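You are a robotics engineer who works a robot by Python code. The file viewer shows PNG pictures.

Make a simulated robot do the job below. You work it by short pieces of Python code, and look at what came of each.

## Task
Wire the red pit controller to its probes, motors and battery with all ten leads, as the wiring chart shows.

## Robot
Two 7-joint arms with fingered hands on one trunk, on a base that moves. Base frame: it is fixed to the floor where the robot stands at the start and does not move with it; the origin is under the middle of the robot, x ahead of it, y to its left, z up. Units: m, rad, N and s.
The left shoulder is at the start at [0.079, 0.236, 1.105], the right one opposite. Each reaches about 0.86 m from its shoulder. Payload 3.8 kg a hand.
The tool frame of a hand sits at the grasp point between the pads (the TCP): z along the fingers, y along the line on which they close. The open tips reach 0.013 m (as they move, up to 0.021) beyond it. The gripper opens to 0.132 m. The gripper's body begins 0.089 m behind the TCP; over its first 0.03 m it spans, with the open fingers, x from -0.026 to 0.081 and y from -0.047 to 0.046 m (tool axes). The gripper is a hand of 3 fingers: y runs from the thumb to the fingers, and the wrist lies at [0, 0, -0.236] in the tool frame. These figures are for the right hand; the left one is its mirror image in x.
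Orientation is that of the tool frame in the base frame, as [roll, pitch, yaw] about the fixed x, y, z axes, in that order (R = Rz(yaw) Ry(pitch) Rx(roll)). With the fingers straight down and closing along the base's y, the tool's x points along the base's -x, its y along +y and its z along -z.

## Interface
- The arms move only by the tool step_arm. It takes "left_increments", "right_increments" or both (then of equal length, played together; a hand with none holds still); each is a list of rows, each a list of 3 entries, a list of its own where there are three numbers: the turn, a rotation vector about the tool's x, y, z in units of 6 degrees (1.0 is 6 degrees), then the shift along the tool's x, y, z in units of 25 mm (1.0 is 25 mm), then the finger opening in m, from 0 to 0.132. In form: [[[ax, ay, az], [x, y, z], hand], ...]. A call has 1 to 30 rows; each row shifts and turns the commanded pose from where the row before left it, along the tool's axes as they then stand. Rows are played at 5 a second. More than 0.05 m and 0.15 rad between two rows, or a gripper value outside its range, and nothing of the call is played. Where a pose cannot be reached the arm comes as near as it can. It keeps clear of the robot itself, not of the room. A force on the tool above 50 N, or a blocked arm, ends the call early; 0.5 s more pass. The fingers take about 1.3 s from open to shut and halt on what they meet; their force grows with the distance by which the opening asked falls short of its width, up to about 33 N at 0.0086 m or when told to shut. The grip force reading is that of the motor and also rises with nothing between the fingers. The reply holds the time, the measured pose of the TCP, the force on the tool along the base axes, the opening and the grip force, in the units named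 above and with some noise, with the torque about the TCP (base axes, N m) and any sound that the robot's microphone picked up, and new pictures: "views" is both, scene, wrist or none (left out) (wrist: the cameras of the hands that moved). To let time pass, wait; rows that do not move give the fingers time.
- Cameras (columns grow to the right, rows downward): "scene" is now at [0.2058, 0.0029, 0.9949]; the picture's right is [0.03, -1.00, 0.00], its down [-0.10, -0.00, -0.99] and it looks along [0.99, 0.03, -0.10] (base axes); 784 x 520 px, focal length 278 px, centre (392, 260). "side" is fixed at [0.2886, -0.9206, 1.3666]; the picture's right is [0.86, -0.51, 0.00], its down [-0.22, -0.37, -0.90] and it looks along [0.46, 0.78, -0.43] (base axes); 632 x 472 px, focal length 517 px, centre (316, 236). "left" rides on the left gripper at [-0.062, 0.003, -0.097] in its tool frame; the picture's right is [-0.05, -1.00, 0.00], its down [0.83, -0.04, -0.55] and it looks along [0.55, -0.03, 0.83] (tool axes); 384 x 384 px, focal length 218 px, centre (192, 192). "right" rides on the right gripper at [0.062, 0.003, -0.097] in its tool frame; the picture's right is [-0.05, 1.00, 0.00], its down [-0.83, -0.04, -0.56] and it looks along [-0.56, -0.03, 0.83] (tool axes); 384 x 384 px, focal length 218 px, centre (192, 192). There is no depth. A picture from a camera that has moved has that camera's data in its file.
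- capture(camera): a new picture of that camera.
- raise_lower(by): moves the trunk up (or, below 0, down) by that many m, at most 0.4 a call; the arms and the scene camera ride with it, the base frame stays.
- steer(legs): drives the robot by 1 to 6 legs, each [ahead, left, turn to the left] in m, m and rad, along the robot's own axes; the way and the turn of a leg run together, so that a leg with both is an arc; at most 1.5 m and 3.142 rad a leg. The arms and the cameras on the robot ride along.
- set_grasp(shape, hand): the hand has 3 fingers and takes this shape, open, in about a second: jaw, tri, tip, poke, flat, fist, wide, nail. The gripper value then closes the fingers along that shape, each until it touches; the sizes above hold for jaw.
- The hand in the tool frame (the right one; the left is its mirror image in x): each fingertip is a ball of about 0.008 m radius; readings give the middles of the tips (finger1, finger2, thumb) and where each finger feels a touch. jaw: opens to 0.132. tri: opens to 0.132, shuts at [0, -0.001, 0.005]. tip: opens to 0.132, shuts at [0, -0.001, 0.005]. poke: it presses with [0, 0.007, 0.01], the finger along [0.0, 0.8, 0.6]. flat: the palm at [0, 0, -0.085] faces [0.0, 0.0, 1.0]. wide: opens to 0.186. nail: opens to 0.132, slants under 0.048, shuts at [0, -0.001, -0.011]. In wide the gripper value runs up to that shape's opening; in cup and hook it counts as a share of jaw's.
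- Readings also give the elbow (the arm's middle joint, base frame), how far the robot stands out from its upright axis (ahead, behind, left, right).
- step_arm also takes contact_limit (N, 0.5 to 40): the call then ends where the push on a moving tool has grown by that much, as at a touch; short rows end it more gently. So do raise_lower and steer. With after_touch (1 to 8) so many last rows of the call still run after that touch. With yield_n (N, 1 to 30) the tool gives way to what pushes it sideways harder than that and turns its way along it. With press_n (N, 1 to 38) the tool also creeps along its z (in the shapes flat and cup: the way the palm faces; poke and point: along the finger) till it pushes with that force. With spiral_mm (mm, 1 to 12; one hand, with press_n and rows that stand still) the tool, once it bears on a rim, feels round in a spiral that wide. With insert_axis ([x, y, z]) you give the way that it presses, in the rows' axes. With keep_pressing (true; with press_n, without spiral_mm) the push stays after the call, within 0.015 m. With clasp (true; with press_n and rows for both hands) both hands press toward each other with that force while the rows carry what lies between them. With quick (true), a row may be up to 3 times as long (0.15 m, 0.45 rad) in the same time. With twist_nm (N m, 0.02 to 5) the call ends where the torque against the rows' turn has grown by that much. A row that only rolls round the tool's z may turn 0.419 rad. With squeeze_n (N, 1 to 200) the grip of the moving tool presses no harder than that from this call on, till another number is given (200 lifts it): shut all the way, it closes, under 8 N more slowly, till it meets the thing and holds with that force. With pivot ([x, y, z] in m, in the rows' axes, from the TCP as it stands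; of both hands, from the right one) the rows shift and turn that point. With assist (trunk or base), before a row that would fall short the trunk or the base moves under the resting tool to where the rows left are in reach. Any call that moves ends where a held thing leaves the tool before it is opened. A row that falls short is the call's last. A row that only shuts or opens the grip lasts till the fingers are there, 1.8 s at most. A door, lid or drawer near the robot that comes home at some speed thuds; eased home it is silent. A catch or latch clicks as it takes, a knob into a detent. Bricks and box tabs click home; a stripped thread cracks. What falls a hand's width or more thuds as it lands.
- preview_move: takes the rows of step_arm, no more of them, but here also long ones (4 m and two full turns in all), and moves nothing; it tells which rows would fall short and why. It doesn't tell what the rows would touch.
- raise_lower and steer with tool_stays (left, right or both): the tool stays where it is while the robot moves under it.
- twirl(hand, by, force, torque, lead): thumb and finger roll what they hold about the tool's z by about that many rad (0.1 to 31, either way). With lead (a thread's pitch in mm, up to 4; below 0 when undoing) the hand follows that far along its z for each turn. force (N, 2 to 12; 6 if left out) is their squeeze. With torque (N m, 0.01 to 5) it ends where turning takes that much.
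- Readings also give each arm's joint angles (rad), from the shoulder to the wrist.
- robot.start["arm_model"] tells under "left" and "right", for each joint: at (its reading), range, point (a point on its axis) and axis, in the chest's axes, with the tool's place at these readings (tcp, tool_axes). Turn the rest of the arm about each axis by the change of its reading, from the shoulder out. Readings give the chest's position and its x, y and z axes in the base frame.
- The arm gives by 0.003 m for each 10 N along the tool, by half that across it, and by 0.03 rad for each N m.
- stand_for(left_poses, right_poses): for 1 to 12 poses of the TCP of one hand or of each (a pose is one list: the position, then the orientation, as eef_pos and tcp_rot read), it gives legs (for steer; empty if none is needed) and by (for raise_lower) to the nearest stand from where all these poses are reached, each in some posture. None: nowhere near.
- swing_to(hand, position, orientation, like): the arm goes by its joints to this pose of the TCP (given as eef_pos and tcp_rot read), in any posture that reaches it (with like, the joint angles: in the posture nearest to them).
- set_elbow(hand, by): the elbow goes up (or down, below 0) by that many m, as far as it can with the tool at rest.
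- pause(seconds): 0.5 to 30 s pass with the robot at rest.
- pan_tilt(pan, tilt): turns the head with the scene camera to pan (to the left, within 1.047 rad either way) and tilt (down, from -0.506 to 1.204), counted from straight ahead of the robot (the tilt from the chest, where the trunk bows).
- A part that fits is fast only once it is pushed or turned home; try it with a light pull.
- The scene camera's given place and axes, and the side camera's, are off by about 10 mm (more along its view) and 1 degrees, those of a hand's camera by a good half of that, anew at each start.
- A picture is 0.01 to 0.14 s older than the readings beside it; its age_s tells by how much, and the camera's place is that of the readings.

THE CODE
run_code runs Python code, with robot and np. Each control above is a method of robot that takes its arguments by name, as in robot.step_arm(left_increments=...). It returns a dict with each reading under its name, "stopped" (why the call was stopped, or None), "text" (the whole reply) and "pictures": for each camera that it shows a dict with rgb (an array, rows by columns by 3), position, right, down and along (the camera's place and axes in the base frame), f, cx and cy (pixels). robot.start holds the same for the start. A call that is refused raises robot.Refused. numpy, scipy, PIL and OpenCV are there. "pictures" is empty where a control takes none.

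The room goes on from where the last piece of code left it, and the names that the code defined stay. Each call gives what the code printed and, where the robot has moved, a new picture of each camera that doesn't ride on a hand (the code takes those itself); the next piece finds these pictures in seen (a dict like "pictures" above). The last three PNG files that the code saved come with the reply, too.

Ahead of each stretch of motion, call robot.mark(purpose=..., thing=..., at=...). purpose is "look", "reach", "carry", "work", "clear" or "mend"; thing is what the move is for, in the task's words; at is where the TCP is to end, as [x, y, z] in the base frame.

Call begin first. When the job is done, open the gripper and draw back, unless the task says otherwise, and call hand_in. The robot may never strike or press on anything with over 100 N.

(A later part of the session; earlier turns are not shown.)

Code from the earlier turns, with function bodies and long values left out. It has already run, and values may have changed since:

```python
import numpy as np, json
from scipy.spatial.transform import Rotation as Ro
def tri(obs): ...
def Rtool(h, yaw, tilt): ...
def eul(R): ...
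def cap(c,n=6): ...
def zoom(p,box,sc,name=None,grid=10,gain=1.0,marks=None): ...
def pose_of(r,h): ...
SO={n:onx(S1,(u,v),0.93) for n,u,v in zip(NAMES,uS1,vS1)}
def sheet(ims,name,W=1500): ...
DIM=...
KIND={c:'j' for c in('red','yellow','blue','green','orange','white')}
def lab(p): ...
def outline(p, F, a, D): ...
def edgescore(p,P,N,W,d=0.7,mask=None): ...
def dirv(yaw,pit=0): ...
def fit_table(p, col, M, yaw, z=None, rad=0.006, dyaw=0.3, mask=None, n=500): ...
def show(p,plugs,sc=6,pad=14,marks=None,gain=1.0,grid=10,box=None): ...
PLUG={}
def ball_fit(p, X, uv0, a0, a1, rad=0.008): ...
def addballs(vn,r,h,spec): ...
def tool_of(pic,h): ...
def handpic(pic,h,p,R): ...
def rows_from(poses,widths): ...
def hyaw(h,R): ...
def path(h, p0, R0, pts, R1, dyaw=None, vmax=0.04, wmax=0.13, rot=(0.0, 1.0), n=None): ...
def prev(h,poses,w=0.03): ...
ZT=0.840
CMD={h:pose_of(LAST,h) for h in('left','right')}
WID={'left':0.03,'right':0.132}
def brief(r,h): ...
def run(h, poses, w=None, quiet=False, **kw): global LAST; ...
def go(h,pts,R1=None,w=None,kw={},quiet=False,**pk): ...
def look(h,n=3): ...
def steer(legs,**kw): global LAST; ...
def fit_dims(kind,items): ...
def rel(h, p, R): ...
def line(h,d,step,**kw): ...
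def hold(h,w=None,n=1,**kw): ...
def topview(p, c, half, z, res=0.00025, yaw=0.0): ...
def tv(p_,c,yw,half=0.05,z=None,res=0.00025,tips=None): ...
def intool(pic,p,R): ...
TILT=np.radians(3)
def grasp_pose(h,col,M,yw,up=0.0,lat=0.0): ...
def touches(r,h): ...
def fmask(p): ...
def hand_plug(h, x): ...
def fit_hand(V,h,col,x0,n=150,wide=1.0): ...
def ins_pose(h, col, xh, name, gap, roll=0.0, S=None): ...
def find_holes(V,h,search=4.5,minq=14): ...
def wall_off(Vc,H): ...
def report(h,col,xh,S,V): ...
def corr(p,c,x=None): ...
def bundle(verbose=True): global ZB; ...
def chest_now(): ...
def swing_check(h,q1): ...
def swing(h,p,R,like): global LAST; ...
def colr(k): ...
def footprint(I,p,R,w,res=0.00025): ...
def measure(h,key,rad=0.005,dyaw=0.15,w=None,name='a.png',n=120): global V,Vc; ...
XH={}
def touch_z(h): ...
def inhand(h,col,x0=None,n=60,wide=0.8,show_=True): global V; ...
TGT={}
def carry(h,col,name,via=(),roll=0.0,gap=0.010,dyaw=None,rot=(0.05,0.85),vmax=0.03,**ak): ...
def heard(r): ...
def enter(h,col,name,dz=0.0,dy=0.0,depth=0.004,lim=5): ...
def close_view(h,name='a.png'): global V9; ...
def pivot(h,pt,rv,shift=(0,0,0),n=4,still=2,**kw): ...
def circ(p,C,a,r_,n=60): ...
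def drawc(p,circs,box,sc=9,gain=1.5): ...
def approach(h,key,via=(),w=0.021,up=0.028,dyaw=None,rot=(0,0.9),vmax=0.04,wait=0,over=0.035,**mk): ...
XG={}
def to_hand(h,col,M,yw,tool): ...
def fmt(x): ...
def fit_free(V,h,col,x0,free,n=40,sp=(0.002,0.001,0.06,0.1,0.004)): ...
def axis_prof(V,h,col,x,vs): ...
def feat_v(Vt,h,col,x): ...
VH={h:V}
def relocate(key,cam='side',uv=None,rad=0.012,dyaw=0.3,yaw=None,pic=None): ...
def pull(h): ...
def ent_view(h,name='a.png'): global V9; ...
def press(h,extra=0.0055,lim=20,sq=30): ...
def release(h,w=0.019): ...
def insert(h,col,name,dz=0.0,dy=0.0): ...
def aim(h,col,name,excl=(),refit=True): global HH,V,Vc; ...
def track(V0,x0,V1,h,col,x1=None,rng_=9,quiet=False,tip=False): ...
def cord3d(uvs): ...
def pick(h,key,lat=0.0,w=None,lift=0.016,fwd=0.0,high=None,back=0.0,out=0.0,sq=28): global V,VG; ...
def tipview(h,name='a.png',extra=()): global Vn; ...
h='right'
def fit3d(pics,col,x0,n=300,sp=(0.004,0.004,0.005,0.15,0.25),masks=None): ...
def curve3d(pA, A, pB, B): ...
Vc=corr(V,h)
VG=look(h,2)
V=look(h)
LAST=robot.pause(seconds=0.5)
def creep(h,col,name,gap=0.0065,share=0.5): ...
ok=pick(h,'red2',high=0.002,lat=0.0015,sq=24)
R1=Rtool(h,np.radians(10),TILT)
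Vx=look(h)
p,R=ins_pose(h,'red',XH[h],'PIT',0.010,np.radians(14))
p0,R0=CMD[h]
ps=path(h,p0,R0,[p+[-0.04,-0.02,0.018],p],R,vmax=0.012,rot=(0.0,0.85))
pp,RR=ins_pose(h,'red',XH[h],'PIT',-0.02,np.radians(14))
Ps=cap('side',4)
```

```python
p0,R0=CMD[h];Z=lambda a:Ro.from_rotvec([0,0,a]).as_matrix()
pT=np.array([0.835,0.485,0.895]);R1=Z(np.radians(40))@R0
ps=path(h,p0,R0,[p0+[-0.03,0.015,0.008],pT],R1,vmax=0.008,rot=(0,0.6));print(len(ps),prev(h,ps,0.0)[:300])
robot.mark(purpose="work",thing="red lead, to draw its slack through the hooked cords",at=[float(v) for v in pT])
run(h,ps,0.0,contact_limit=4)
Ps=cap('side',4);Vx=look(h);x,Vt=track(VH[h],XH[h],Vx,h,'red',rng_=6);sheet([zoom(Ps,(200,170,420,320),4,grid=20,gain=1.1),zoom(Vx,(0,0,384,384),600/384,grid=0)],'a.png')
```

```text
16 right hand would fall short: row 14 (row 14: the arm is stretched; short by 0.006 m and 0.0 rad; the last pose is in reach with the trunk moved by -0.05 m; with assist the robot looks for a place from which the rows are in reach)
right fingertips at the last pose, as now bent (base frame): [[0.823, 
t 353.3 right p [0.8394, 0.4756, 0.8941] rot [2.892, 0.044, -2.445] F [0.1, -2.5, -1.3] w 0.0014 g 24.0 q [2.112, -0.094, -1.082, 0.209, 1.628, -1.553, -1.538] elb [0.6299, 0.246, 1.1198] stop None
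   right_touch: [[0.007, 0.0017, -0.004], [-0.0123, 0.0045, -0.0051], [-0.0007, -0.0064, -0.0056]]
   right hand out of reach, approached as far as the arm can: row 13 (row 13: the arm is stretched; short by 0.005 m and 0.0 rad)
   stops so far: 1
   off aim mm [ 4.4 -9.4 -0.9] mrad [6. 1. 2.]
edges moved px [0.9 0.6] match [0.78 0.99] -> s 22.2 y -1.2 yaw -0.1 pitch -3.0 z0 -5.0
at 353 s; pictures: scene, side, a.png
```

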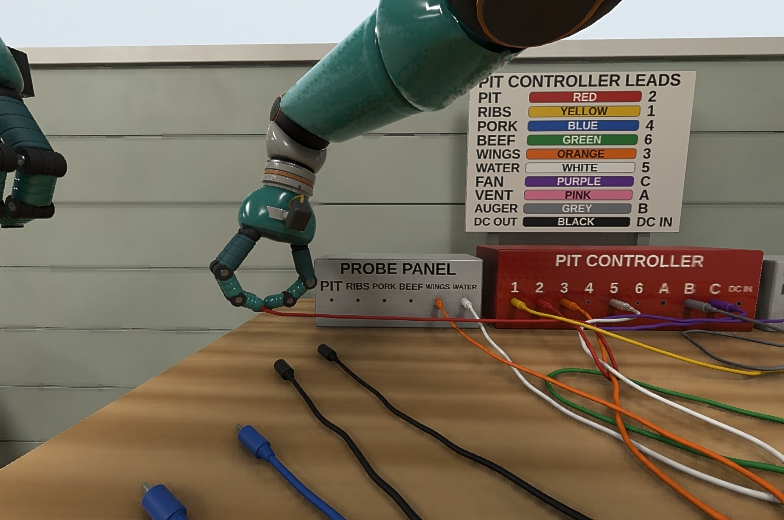

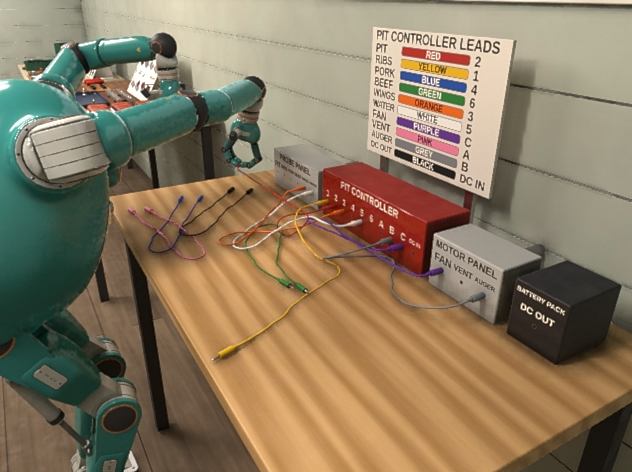

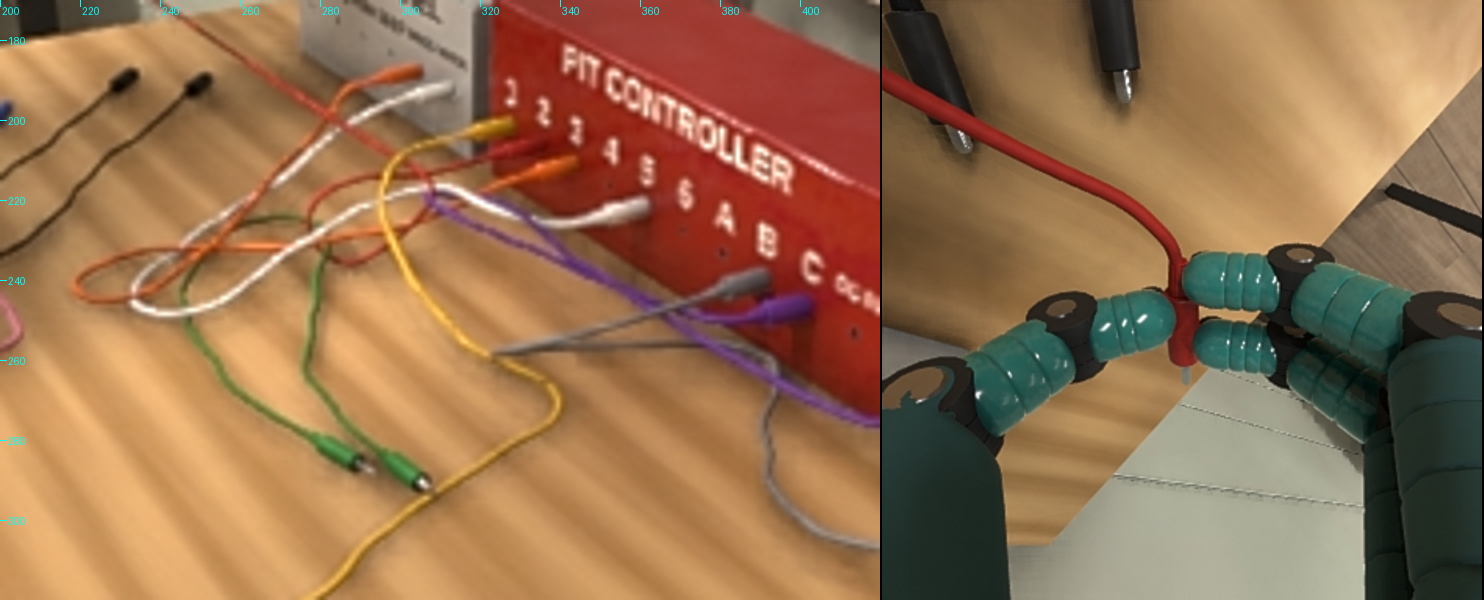

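```python
p,R=ins_pose(h,'red',XH[h],'PIT',0.020,np.radians(14));p0,R0=CMD[h]
ps=path(h,p0,R0,[p+[-0.022,0.012,0.006],p],R,vmax=0.014,rot=(0.0,0.85));ps.append(ps[-1]);t=prev(h,ps,0.0);print(len(ps),t[:200])
robot.mark(purpose="carry",thing="red lead's plug, to socket PIT",at=[float(v) for v in p])
run(h,ps,0.0)
Ps=cap('side',4);sheet([zoom(Ps,(200,170,420,320),4,grid=20,gain=1.1)],'b.png')
aim(h,'red','PIT')
```

```text
11 every row is in reach
right fingertips at the last pose, as now bent (base frame): [[0.861, 0.413, 0.892], [0.885, 0.414, 0.893], [0.873, 0.393, 0.889]]
t 355.4 right p [0.8726, 0.4066, 0.8818] rot [2.897, 0.036, 3.132] F [-0.2, 0.0, 0.1] w 0.0014 g 23.8 q [1.969, 0.339, -1.251, 0.951, 1.621, -1.365, -0.55] elb [0.6842, 0.11, 1.102] stop None
   right_touch: [[0.0078, 0.0025, -0.0046], [-0.0115, 0.0031, -0.0045], [-0.0018, -0.0063, -0.0046]]
   stops so far: 1
   off aim mm [-2.6 -2.   0.8] mrad [0. 4. 1.]
touch [[0.0078, 0.0025, -0.0046], [-0.0115, 0.0031, -0.0045], [-0.0018, -0.0063, -0.0046]]
holes ['PIT', 'RIBS'] offset mm [-0.6  0.3  0.8] res px [-0.   0.1  0.  -0.1]
socket minus pin tip mm [22.   2.3  0.2] plug yaw, pitch deg [ 0.  -0.2]
edges moved px [1.2 0.9] match [0.62 0.99] -> s 22.2 y -1.1 yaw -0.4 pitch -2.6 z0 -5.1
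socket minus pin tip mm [22.   2.6 -0. ] plug yaw, pitch deg [-0.3 -0.4]
at 355 s; pictures: scene, side, b.png, a.png
```

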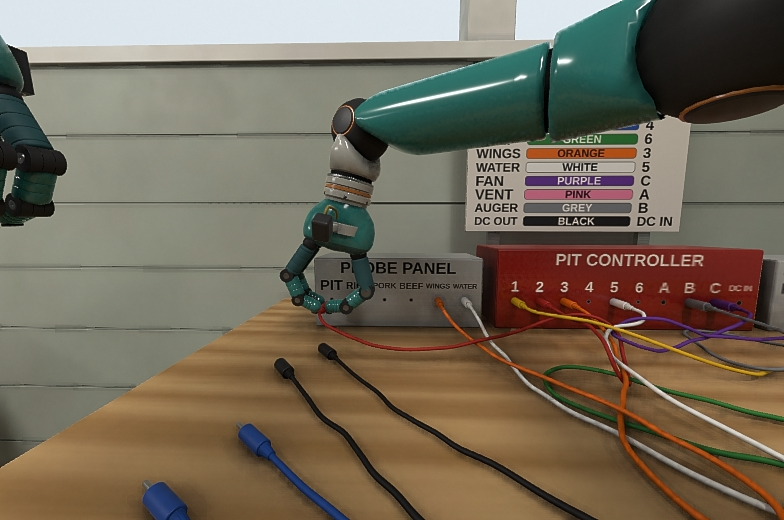

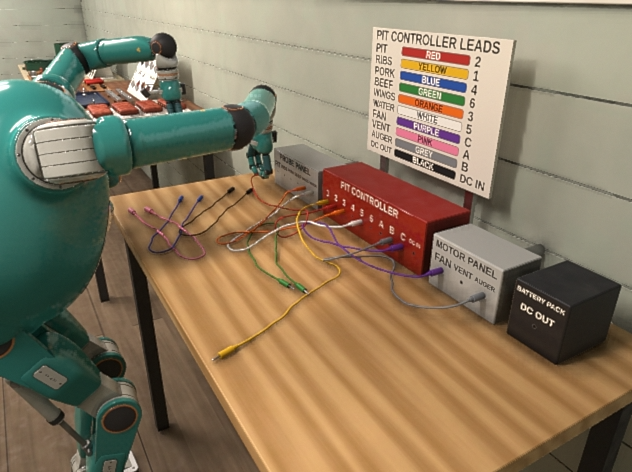

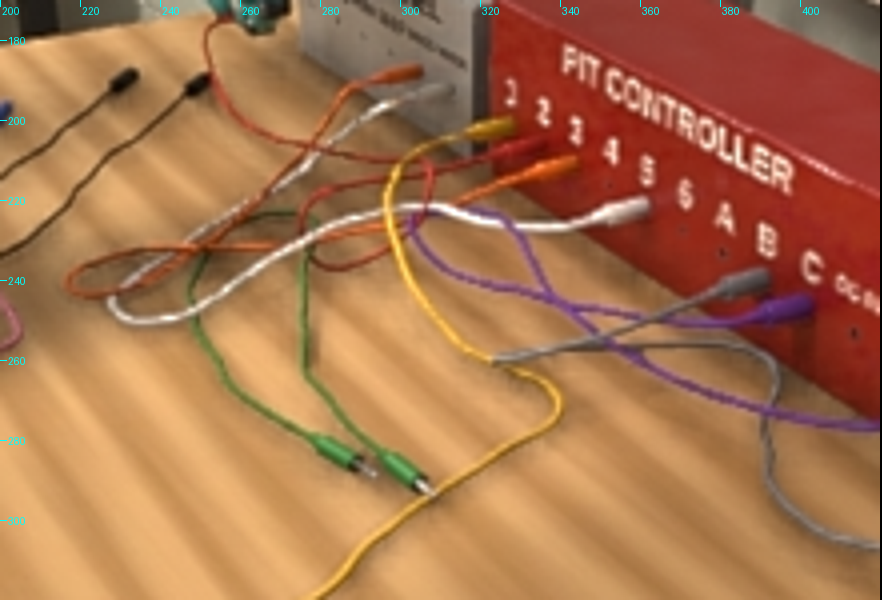

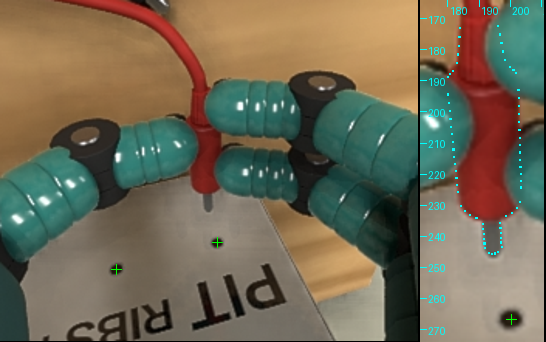

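```python
creep(h,'red','PIT',gap=0.0075,share=0.3)
F,a=hand_plug(h,XH[h]);pm,Rm=V['tool'];d=TGT[h]-(pm+Rm@(F+a*DIM['j']['lp']))
if np.hypot(d[1],d[2])<0.002: print(insert(h,'red','PIT'))
```

```text
crept; off aim [-1.7 -1.5 -0.7]
touch [[0.0081, 0.0021, -0.005], [-0.0106, 0.0037, -0.0046], [-0.0027, -0.0058, -0.0052]]
holes ['PIT', 'RIBS'] offset mm [-0.2  1.1 -0.1] res px [ 0.   0.1 -0.  -0.1]
socket minus pin tip mm [7.8 0.9 0.3] plug yaw, pitch deg [-0.3 -0.4]
edges moved px [-1.   0.9] match [0.67 0.99] -> s 22.2 y -1.1 yaw -0.3 pitch -2.7 z0 -5.4
socket minus pin tip mm [ 7.8  0.9 -0. ] plug yaw, pitch deg [-0.3 -0.5]
enter: depth 4.5 F [-0.7, -1.2, -2.4]  []
edges moved px [ 0.2 -0.2] match [0.95 1.  ] -> s 22.2 y -1.1 yaw -0.4 pitch -3.2 z0 -5.1
press: to home -2.3 F [-12.01, -3.07, -0.51]  ['heard: snap'] [[0.0075, 0.0032, -0.0035], [-0.0102, 0.0037, -0.0039], [-0.0033, -0.0057, -0.0039]]
edges moved px [-0.7 -0.5] match [0.9  0.99] -> s 22.2 y -1.0 yaw -0.6 pitch -2.2 z0 -4.6
pull [6.52, 1.81, -0.2] [] [0.9105, 0.4105, 0.8804]
True
at 362 s; pictures: scene, side, a.png
```

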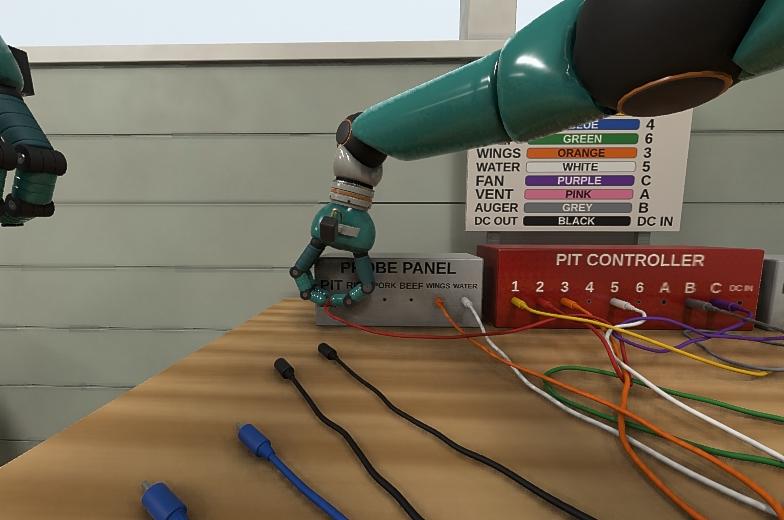

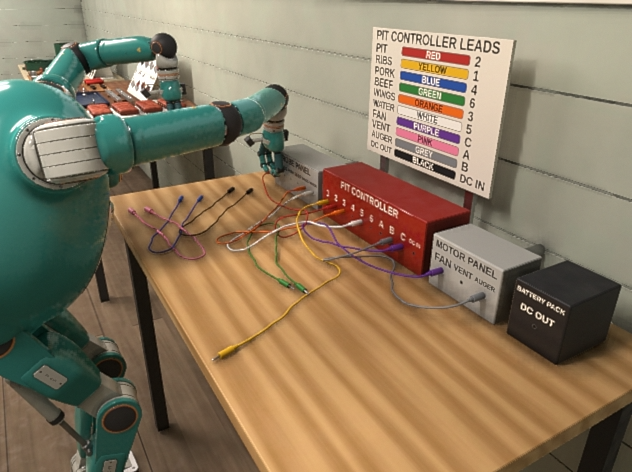

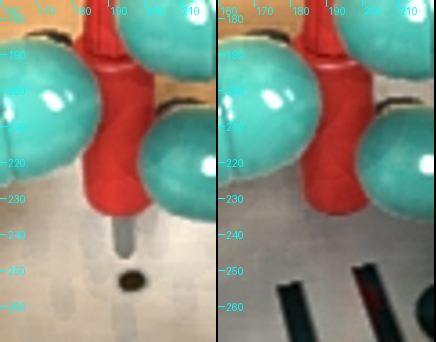

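```python
Ps=cap('side',10);Psc=corr(Ps,'side')
PLUG['green1']=[np.array([0.68,-0.13,ZT+0.0054]),-1.5];PLUG['green2']=[np.array([0.68,-0.13,ZT+0.0054]),-1.5]
i1=relocate('green1','side',uv=(301,287),yaw=-92,pic=Ps,dyaw=0.25);i2=relocate('green2','side',uv=(284.5,282.5),yaw=-78,pic=Ps,dyaw=0.25)
T1=topview(Psc,np.array([0.72,-0.02,0]),0.26,ZT+0.003,0.0007)
sheet([zoom(Ps,(205,185,385,345),4.1,grid=10,gain=1.15),T1,i1,i2],'a.png')
```

```text
green1 [ 0.7004 -0.1486  0.8454] -87 919 moved [ 20. -19.   0.]
green2 [ 0.6791 -0.1177  0.8454] -86 818 moved [-1. 12.  0.]
at 362 s; pictures: a.png
```

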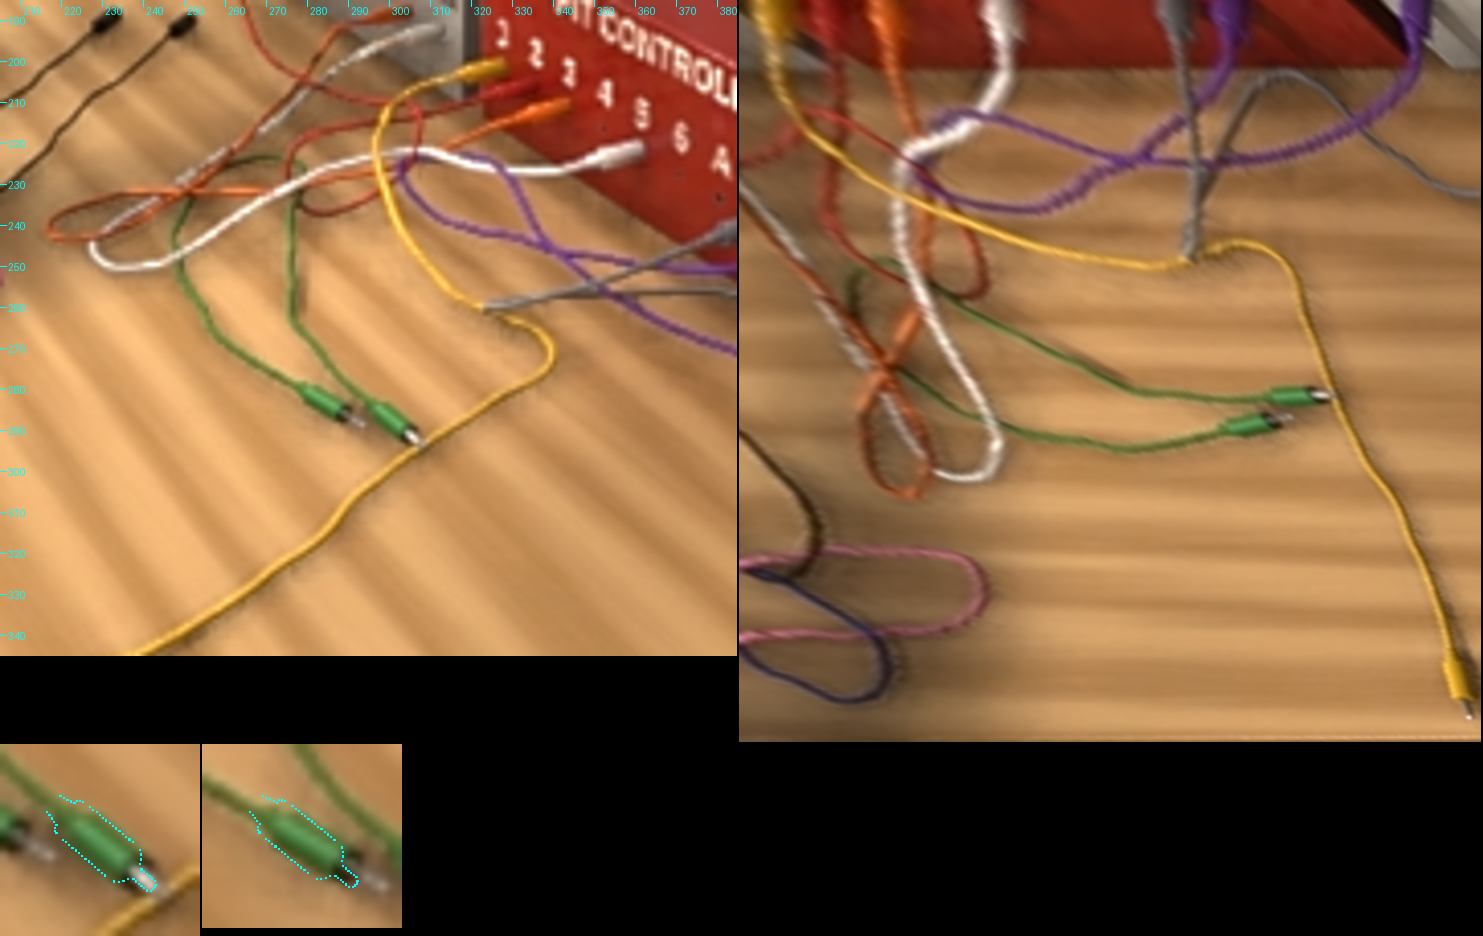

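```python
PLUG['green2']=[np.array([0.681,-0.122,ZT+0.0054]),np.radians(-78)]
via=release(h)
ok=approach(h,'green2',via=via+[[0.80,0.27,0.98],[0.70,-0.04,0.96]],w=0.019,rot=(0.12,0.9),up=0.03,over=0.025,rad=0.006,dyaw=0.2);print(ok)
M,yw,q=fit_table(Vc,'green',np.array([0.700,-0.152,ZT+0.0054]),np.radians(-88),z=ZT+0.0054,rad=0.006,dyaw=0.2,mask=fmask(Vc),n=200);print(M,np.degrees(yw),q);PLUG['green1']=[M,yw]
```

```text
released 0.0186 [1.1, 0.5, 0.3] None []
t 367.5 right p [0.675, -0.1139, 0.8731] rot [3.141, 0.053, 1.779] F [-0.4, -0.5, -0.6] w 0.0191 g 0.1 q [1.555, 1.881, -1.29, 2.15, 1.674, -1.309, 0.449] elb [0.4278, -0.2493, 1.1858] stop None
   stops so far: 1
   off aim mm [-4.2 -0.4  4.1] mrad [-1. -1. -1.]
green2 [ 0.6795 -0.1249  0.8454] yaw -77.5 score 642 moved mm [-1.5 -2.9  0. ]
True
[ 0.6995 -0.1567  0.8454] -86.80855098564018 497.3510167300314
at 367 s; pictures: scene, side, a.png
```

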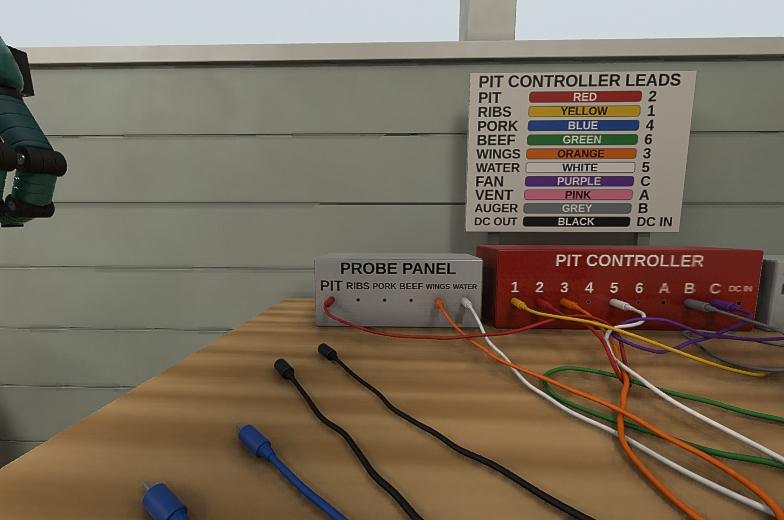

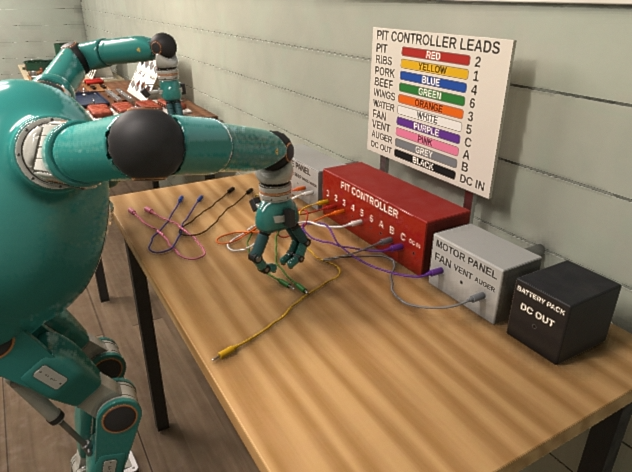

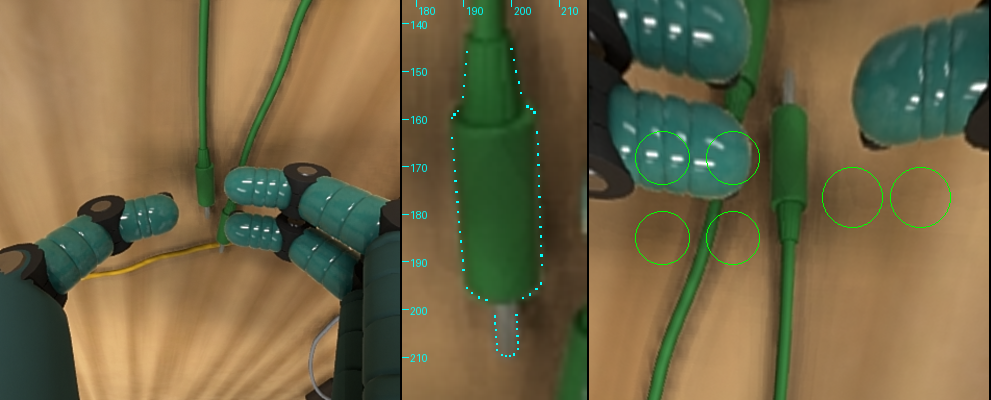

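```python
def halfway(h,key,up=0.014,share=0.5):
    g,R=grasp_pose(h,colr(key),*PLUG[key],up=up);p0,R0=CMD[h];pm,Rm=pose_of(LAST,h);p1=g-(pm-p0)*(1-share)
    ps=path(h,p0,R0,[p1],R,vmax=0.01);run(h,ps+[ps[-1]],quiet=True);print('halfway off aim',((np.array(LAST[h+'_eef_pos'])-p1)*1000).round(1),'off goal',((np.array(LAST[h+'_eef_pos'])-g)*1000).round(1));measure(h,key,rad=0.003,dyaw=0.08)
def pick2(h,key,z0=-0.0036,w=None,lat=0.0,lift=0.016,out=0.0,sq=22,touch=True,floor=0.0,fwd=0.0):
    # high pinch: the plug's axis ends z0 above the TCP; the nails first feel for the table (or for a cord floor thick)
    global VG,V
    col=colr(key);w=WID[h] if w is None else w;rb=DIM[KIND[col]]['rb'];a=dirv(PLUG[key][1])
    def target(up):
        g,R=grasp_pose(h,col,*PLUG[key],up=up,lat=lat);return rel(h,g+dirv(PLUG[key][1])*fwd,R)
    p,R=target(0.003+floor);p0,R0=CMD[h]
    run(h,path(h,p0,R0,[p+[0,0,0.4*(p0[2]-p[2])],p],R,vmax=0.012,rot=(0,0.5)),w,quiet=True)
    if LAST['stopped']: brief(LAST,h);return False
    V=look(h,2);Vc=corr(V,h);M,yw,q=fit_table(Vc,col,*PLUG[key],z=ZT+rb,rad=0.003,dyaw=0.06,mask=fmask(Vc),n=120);PLUG[key]=[M,yw]
    p0,R0=CMD[h];d=target(0)[0]-p0;d[2]=0;print('down',LAST[h+'_eef_pos'],LAST[h+'_wrist_force'],'still off',(d*1000).round(1),'score',round(q))
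    if np.linalg.norm(d)>0.005 or LAST[h+'_wrist_force'][2]>4: show(Vc,[(col,M+dirv(yw)*0.0125,dirv(yw))],-500,40).save('b.png');return False
    if np.linalg.norm(d)<0.0008: d*=0
    run(h,[(p0,R0)]+[(p0+d,R0)]*5,w,press_n=3,quiet=True);print('touch',LAST[h+'_eef_pos'],LAST[h+'_wrist_force'],LAST.get(h+'_touch'))
    if not LAST.get(h+'_touch') and LAST[h+'_wrist_force'][2]<1.5: hold(h,w,3,press_n=3,quiet=True);print('touch',LAST[h+'_eef_pos'],LAST[h+'_wrist_force'],LAST.get(h+'_touch'))
    zt=LAST[h+'_eef_pos'][2];zg=ZT+rb+z0-0.0007;rise=np.clip(0.5*(zg-zt)+0.5*(zg-0.8372-floor),0.0005,0.007) if not floor else np.clip(zg-zt,0.0007,0.006);print('rise',round(rise*1000,1))
    p0,R0=CMD[h];run(h,[(p0,R0)]+[(p0+[0,0,rise],R0)]*5,[w]+[0.0]*4,squeeze_n=5,quiet=True)
    print('shut',LAST[h+'_eef_pos'],LAST[h+'_mean force'],LAST[h+'_width'],LAST[h+'_gripper_force'],LAST.get(h+'_touch'))
    if touch_z(h)[1]<3: hold(h,0.0,3,quiet=True);print('shut2',LAST[h+'_eef_pos'],LAST[h+'_width'],LAST.get(h+'_touch'))
    VG=look(h,2);x0=to_hand(h,col,M,yw,VG['tool']);x0[1]=-0.0005;x0[2]=-0.05;XG[h],Vt,q=fit_free(VG,h,col,x0,(0,1,2),300,(0.003,0.0015,0.13,0,0));print('on table:',fmt(XG[h]),round(q))
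    if touch_z(h)[1]<3: sheet([zoom(VG,(100,120,290,290),3.5,grid=10)],'b.png');return False
    return liftoff(h,col,a,lift,out,sq)
def liftoff(h,col,a,lift=0.016,out=0.0,sq=22):
    global V
    robot.mark(purpose="carry",thing=f"{col} lead's plug",at=[float(v) for v in CMD[h][0]+[0,0,lift]-a*out])
    if out:
        p0,R0=CMD[h];run(h,path(h,p0,R0,[p0+[0,0,0.004],p0+[0,0,0.005]-a*out,p0+[0,0,lift*0.6]-a*out],R0,vmax=0.006),quiet=True)
    else: line(h,[0,0,lift*0.6],0.004,quiet=True)
    if LAST['stopped']: brief(LAST,h);return False
    p0,R0=CMD[h];run(h,[(p0+[0,0,lift*0.4*t],R0) for t in(0,0.4,0.8,1,1)],squeeze_n=sq,quiet=True)
    print('lifted',LAST[h+'_width'],LAST[h+'_gripper_force'],LAST.get(h+'_touch'),LAST['stopped'])
    z0,nt=touch_z(h);V=look(h);VH[h]=V
    if z0 is None: sheet([zoom(V,(110,120,280,270),3)],'b.png');return False
    XH[h],Vt=track(VG,XG[h],V,h,col,rng_=10,tip=False)
    sheet([show(intool(corr(VG,h),*VG['tool']),[(col,*hand_plug(h,XG[h]))],3.6,box=(150,155,230,255),gain=1.2),show(Vt,[(col,*hand_plug(h,XH[h]))],3.6,box=(150,155,230,255),gain=1.2),zoom(V,(0,0,384,384),360/384,grid=0)],'b.png')
    return nt==3 and abs(XH[h][3])<0.2 and abs(XH[h][2])<0.2 and 0.018<XH[h][0]<0.026
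halfway(h,'green2',up=0.016)
print(pick2(h,'green2',z0=-0.004,floor=0.003))
```

```text
halfway off aim [-4.  -0.6  1.1] off goal [-1.9 -0.4 -0.9]
green2 [ 0.6802 -0.1254  0.8454] yaw -77.7 score 635 moved mm [ 0.6 -0.6  0. ]
down [0.6782, -0.116, 0.8447] [0.0, 0.7, -0.2] still off [ 0.4 -0.2  0. ] score 580
touch [0.6786, -0.1172, 0.8395] [-0.3, 0.6, 0.5] None
touch [0.6796, -0.1172, 0.8391] [-0.3, -0.7, 2.9] None
rise 1.6
shut [0.6785, -0.1163, 0.8396] [0.15, 0.04, 1.17] 0.0032 4.8 [[0.0111, 0.0022, -0.0067], [-0.0073, 0.0031, -0.0052], [-0.0017, -0.0076, -0.0063]]
on table: s 21.2 y -1.8 yaw -2.9 pitch -3.1 z0 -5.8 296
lifted 0.0013 22.2 [[0.0079, 0.003, -0.0043], [-0.0093, 0.0045, -0.0036], [-0.0031, -0.0065, -0.004]] None
edges moved px [-0.8 -0.3] match [0.72 0.99] -> s 21.2 y -1.4 yaw -1.0 pitch -3.0 z0 -5.6
True
at 375 s; pictures: scene, side, a.png, b.png
```

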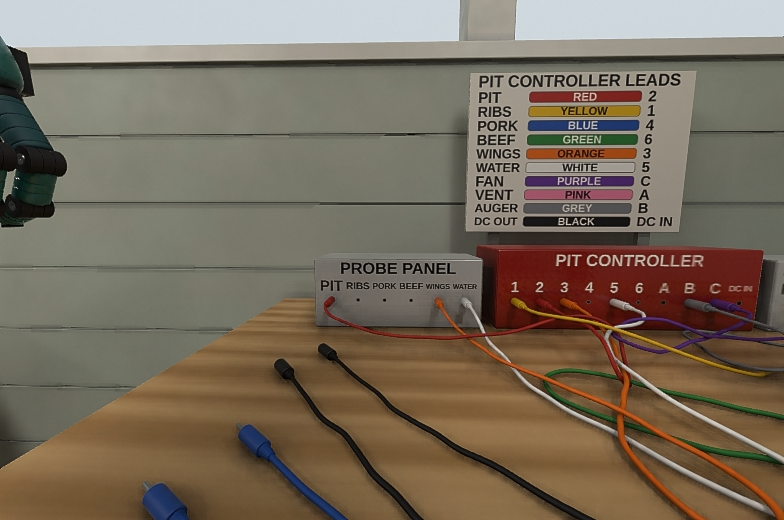

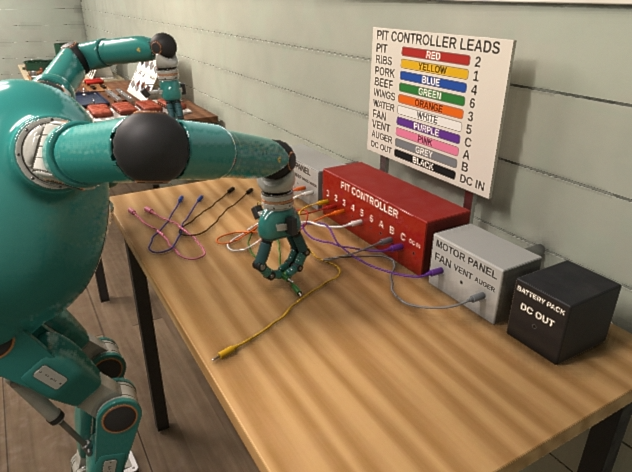

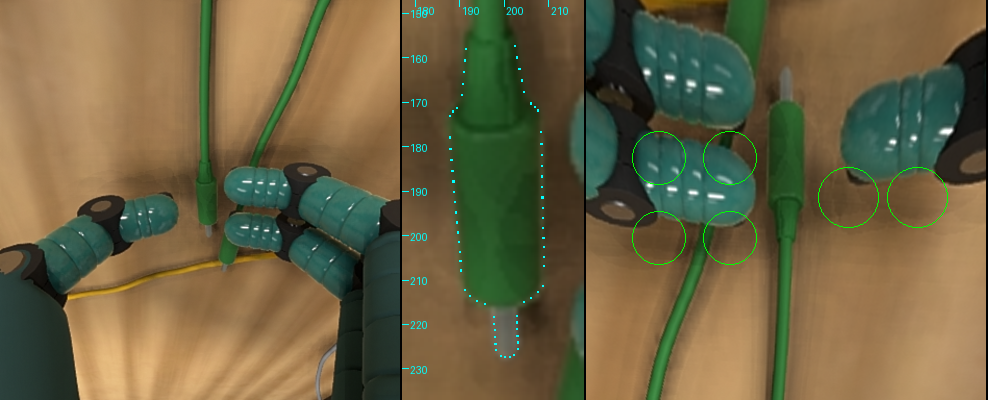

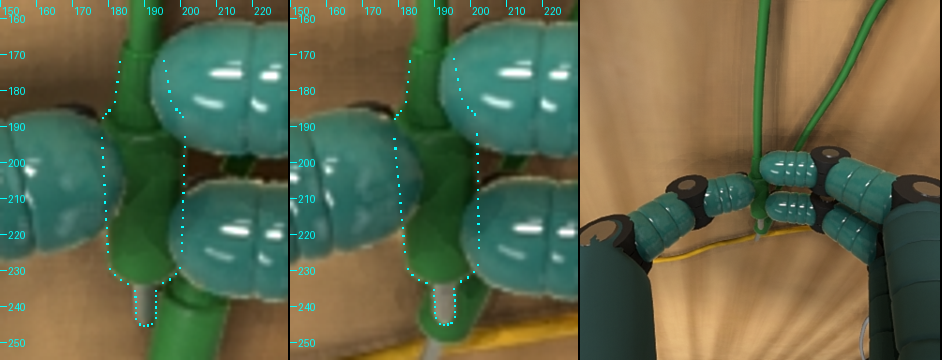

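```python
XH[h][0]+=0.0003;XH[h][4]+=0.0003
p0,R0=CMD[h]
carry(h,'green','BEEF',via=[p0+[0.0,0.02,0.07],[0.72,0.03,1.03],[0.79,0.20,1.0]],roll=np.radians(-6),vmax=0.026,gap=0.014)
Ps=cap('side',4);sheet([zoom(Ps,(200,170,420,320),4,grid=20,gain=1.1)],'b.png')
```

```text
t 381.0 right p [0.8813, 0.2851, 0.8774] rot [-3.033, 0.049, -3.119] F [-0.4, 0.4, 0.2] w 0.0012 g 22.7 q [1.974, 0.463, -1.333, 1.059, 1.508, -1.613, -0.576] elb [0.6884, 0.0751, 1.1201] stop None
   right_touch: [[0.0081, 0.0021, -0.0048], [-0.0097, 0.0045, -0.004], [-0.0038, -0.0062, -0.0048]]
   stops so far: 1
   off aim mm [-1.   0.5 -2.2] mrad [-3.  1. -1.]
touch [[0.0081, 0.0021, -0.0048], [-0.0097, 0.0045, -0.004], [-0.0038, -0.0062, -0.0048]]
holes ['PORK', 'BEEF'] offset mm [ 0.7  0.5 -0.1] res px [ 0.   0.1 -0.  -0.1]
socket minus pin tip mm [15.8  0.   2.1] plug yaw, pitch deg [-0.1 -0.1]
edges moved px [0.9 0.8] match [0.72 0.97] -> s 21.5 y -1.3 yaw -0.6 pitch -3.2 z0 -5.9
socket minus pin tip mm [15.8 -0.4  1.9] plug yaw, pitch deg [ 0.3 -0.2]
at 381 s; pictures: scene, side, a.png, b.png
```

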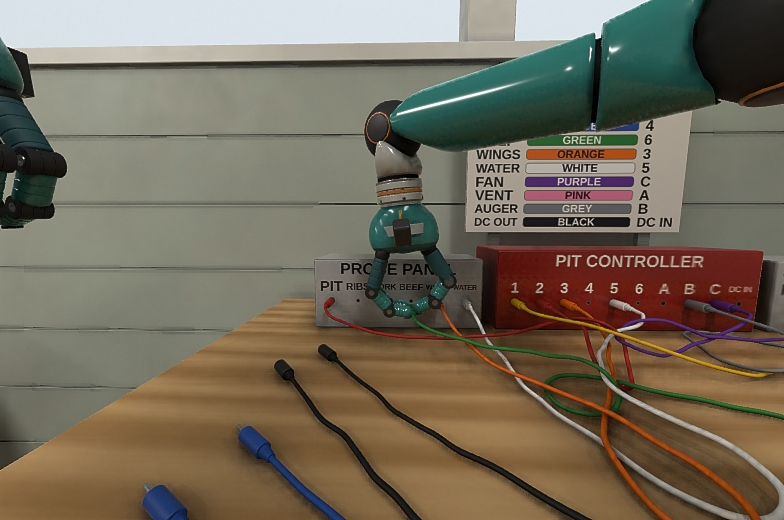

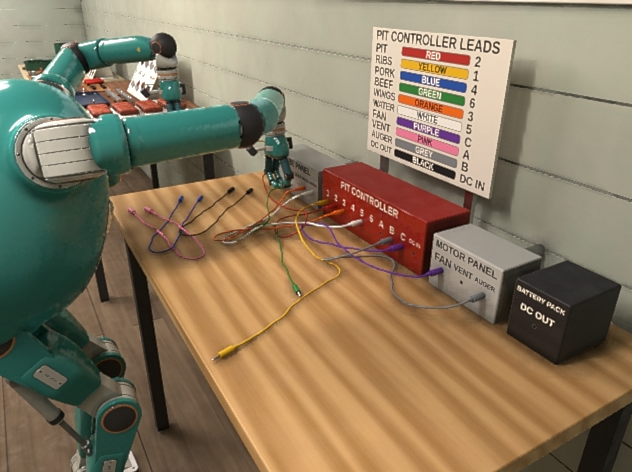

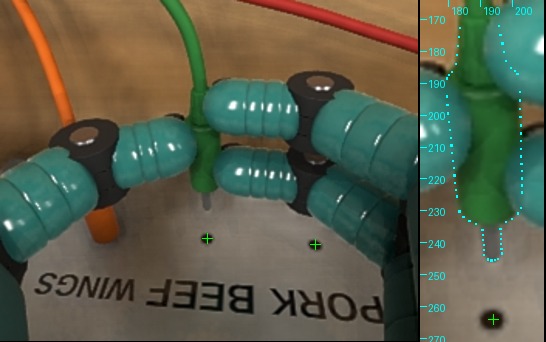

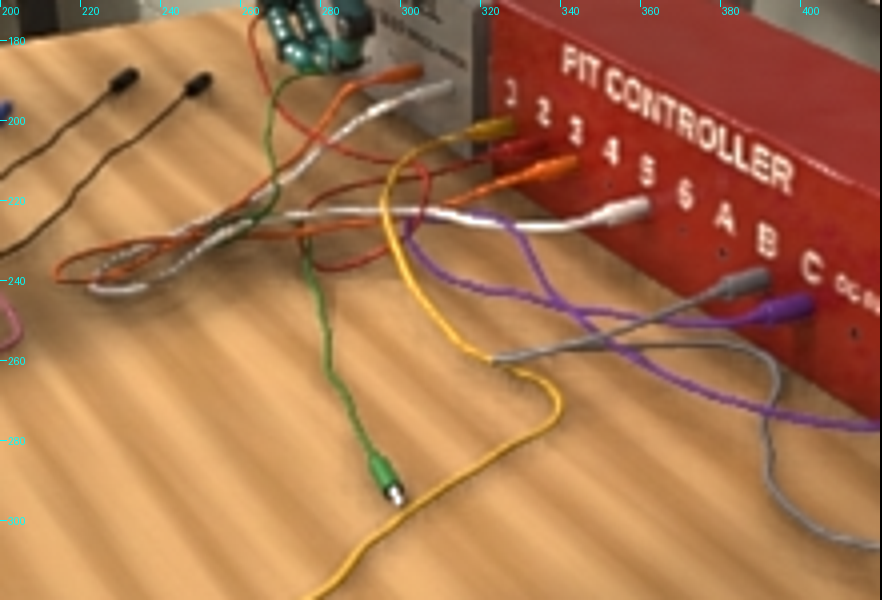

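```python
def plug_in(h,col,name,gap=0.0075,tol=0.002,**kw):
    creep(h,col,name,gap=gap,share=0.3)
    F,a=hand_plug(h,XH[h]);pm,Rm=V['tool'];d=TGT[h]-(pm+Rm@(F+a*DIM[KIND[col]]['lp']))
    if np.hypot(d[1],d[2])<tol and name in HH and not LAST['stopped']: return insert(h,col,name,**kw)
    print('not lined up yet');return False
print(plug_in(h,'green','BEEF'))
```

```text
crept; off aim [ 0.4  0.5 -1.4]
touch [[0.0075, 0.002, -0.0051], [-0.0101, 0.004, -0.0039], [-0.0031, -0.0059, -0.005]]
holes ['BEEF'] offset mm [0.5 0.4 0.6] res px [-0. -0.]
socket minus pin tip mm [ 6.2 -0.1  0.6] plug yaw, pitch deg [ 0.1 -0.2]
edges moved px [0.9 0.8] match [0.7  0.97] -> s 21.5 y -1.3 yaw -0.6 pitch -3.2 z0 -6.2
socket minus pin tip mm [ 6.2 -0.2  0.4] plug yaw, pitch deg [ 0.2 -0.3]
enter: depth 4.0 F [-2.2, -1.6, -0.5]  []
edges moved px [-0.2  0.1] match [0.91 1.  ] -> s 21.5 y -1.4 yaw -1.2 pitch -2.8 z0 -5.9
press: to home 1.3 F [-10.06, -1.37, 2.14]  ['heard: snap'] [[0.0083, 0.0019, -0.0041], [-0.0106, 0.0027, -0.0039], [-0.0035, -0.0056, -0.0034]]
edges moved px [-1.5 -0.6] match [0.86 0.99] -> s 21.5 y -1.7 yaw -0.6 pitch -1.6 z0 -5.0
pull [5.47, 0.33, 1.83] [] [0.9093, 0.2856, 0.8786]
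True
at 388 s; pictures: scene, side, a.png
```

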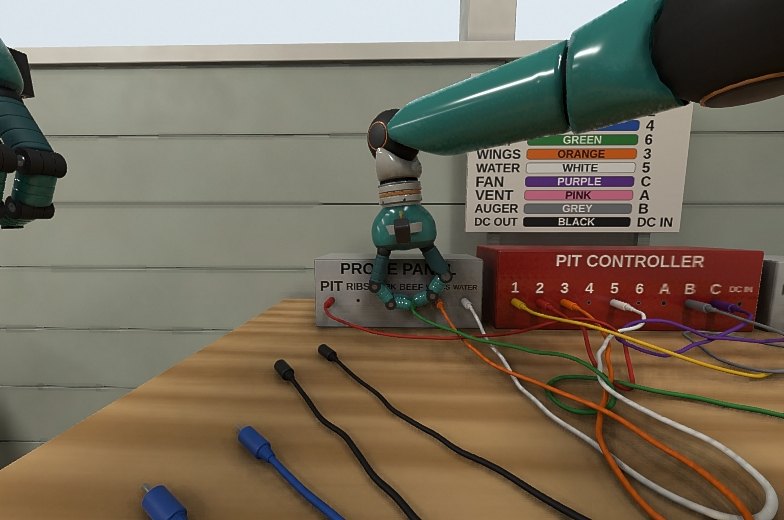

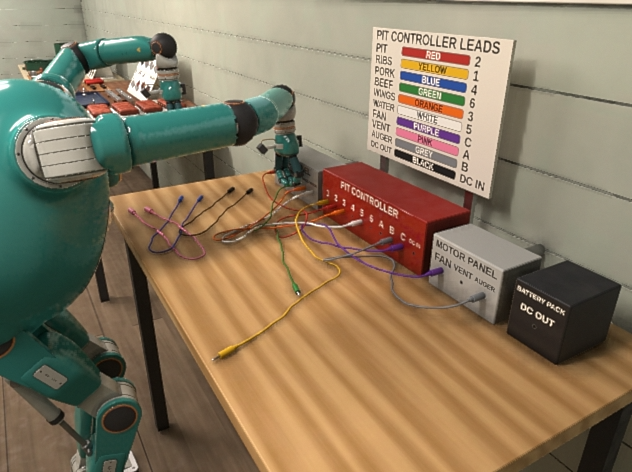

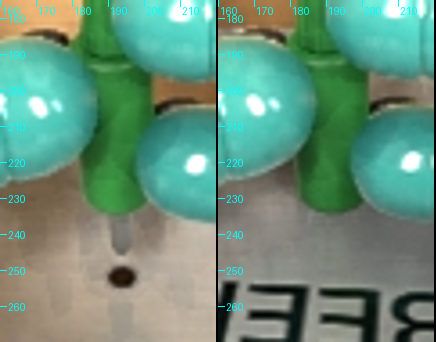

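```python
Pc=cap('scene',16);Pcc=corr(Pc,'scene');Vx=look(h,8);Vxc=corr(Vx,h)
sheet([zoom(Pc,(365,262,455,322),9,grid=5,gain=1.5),zoom(Vx,(70,140,330,300),2.6,grid=10,gain=1.5)],'a.png')
print(LAST['right_fingertips'],XH[h],LAST['right_touch'])
```

```text
[[0.0117, 0.0069, -0.0099], [-0.0116, 0.0087, -0.0101], [-0.0007, -0.0122, -0.011]] [ 0.0215 -0.0013 -0.0099 -0.0552 -0.0059] [[0.0082, 0.0021, -0.004], [-0.0121, 0.0044, -0.0039], [-0.0026, -0.0055, -0.0031]]
at 388 s; pictures: a.png
```

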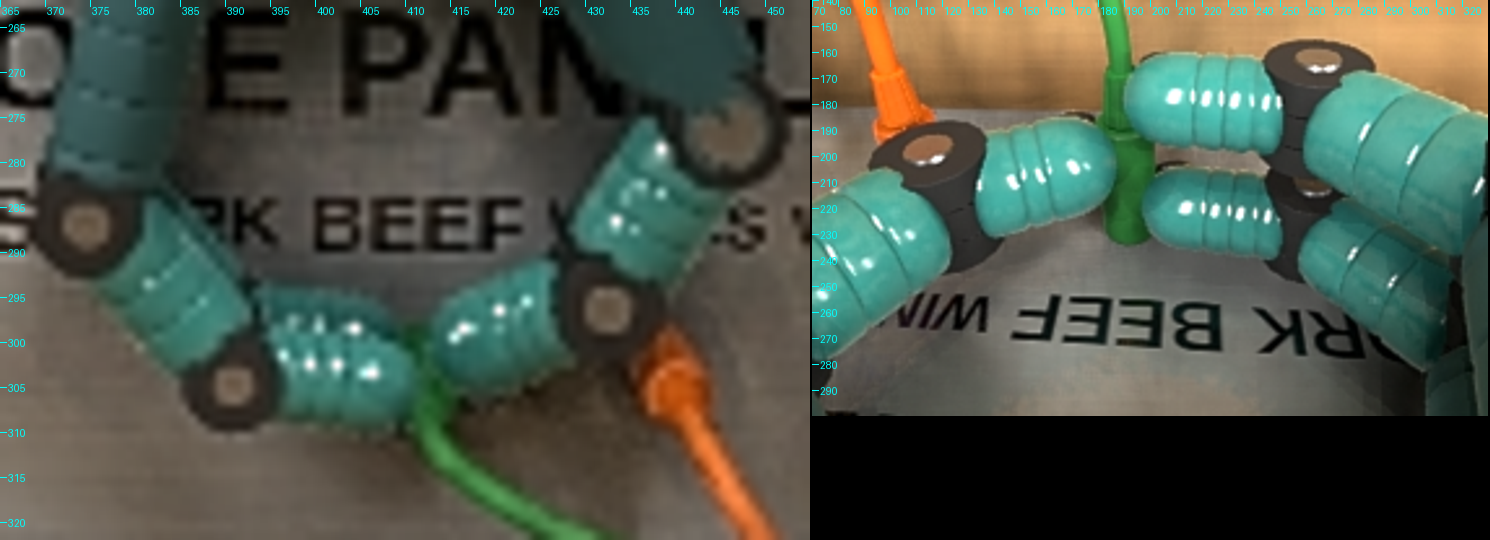

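```python
pm,Rm=Vx['tool']
def intl(X): return (Rm.T@(X-pm)*1000).round(1)
Kt,res=tri([(Pcc,(432.4,296.5)),(Vxc,(114.3,197.5))]);print('thumb knuckle',intl(Kt),res)
Kf,res=tri([(Pcc,(391.0,304.6)),(Vxc,(264.7,163.5))]);print('finger knuckle',intl(Kf),res)
O,res=tri([(Pcc,(440.0,305.2)),(Vxc,(103.5,188))]);print('orange rear',O,intl(O),res, 'socket',SO['WINGS'],intl(SO['WINGS']-[0.025,0,0]),'own',intl(SO['BEEF']-[0.025,0,0]))
for K,w_ in ((Kt,(91.5,136)),(Kf,(243.5,286))):
    dpt=(K-Vxc['position'])@Vxc['along'];print('radius mm',(w_[1]-w_[0])/2*dpt/Vxc['f']*1000)
print('px/mm scene',Pcc['f']/((Kt-Pcc['position'])@Pcc['along'])/1000)
```

```text
thumb knuckle [  9.3 -31.8 -18.3] [array([ 0.1, -0.1]), array([ 0.3, -0.1])]
finger knuckle [ 19.9  27.7 -15.9] [array([-0.2, -0.1]), array([-0.9, -0.2])]
orange rear [0.9049 0.2438 0.8859] [  4.9 -42.3  -3.1] [array([ 0.2, -0.2]), array([ 0.9, -0.3])] socket [0.9315 0.2428 0.885 ] [  3.4 -43.2  -1.9] own [ 2.7 -2.5 -6.3]
radius mm 9.027372641754875
radius mm 8.090279507752784
px/mm scene 0.7072355327044907
at 388 s; pictures: none, as the robot has not moved
```

```python
Ps=cap('side',6)
relocate('green1','side',uv=(295.5,287.5),yaw=-103,pic=Ps,dyaw=0.25).save('b.png')
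via=release(h)
ok=approach(h,'green1',via=via+[[0.80,0.16,0.98],[0.71,-0.09,0.95]],w=0.019,rot=(0.12,0.9),up=0.024,over=0.025,rad=0.006,dyaw=0.2);print(ok)
```

```text
green1 [ 0.6917 -0.1479  0.8454] -105 995 moved [-8.  9.  0.]
released 0.02 [0.2, -0.7, -0.6] None []
t 393.2 right p [0.6974, -0.1409, 0.8621] rot [-3.139, 0.052, 1.311] F [0.7, 0.5, 0.8] w 0.0201 g 0.1 q [1.534, 1.831, -1.304, 1.995, 1.691, -1.318, 0.801] elb [0.4405, -0.2489, 1.1808] stop None
   stops so far: 1
   off aim mm [ 3.4 -1.4 -0.9] mrad [1. 2. 5.]
green1 [ 0.6881 -0.1526  0.8454] yaw -105.5 score 649 moved mm [-3.6 -4.7  0. ]
True
at 393 s; pictures: scene, side, b.png, a.png
```

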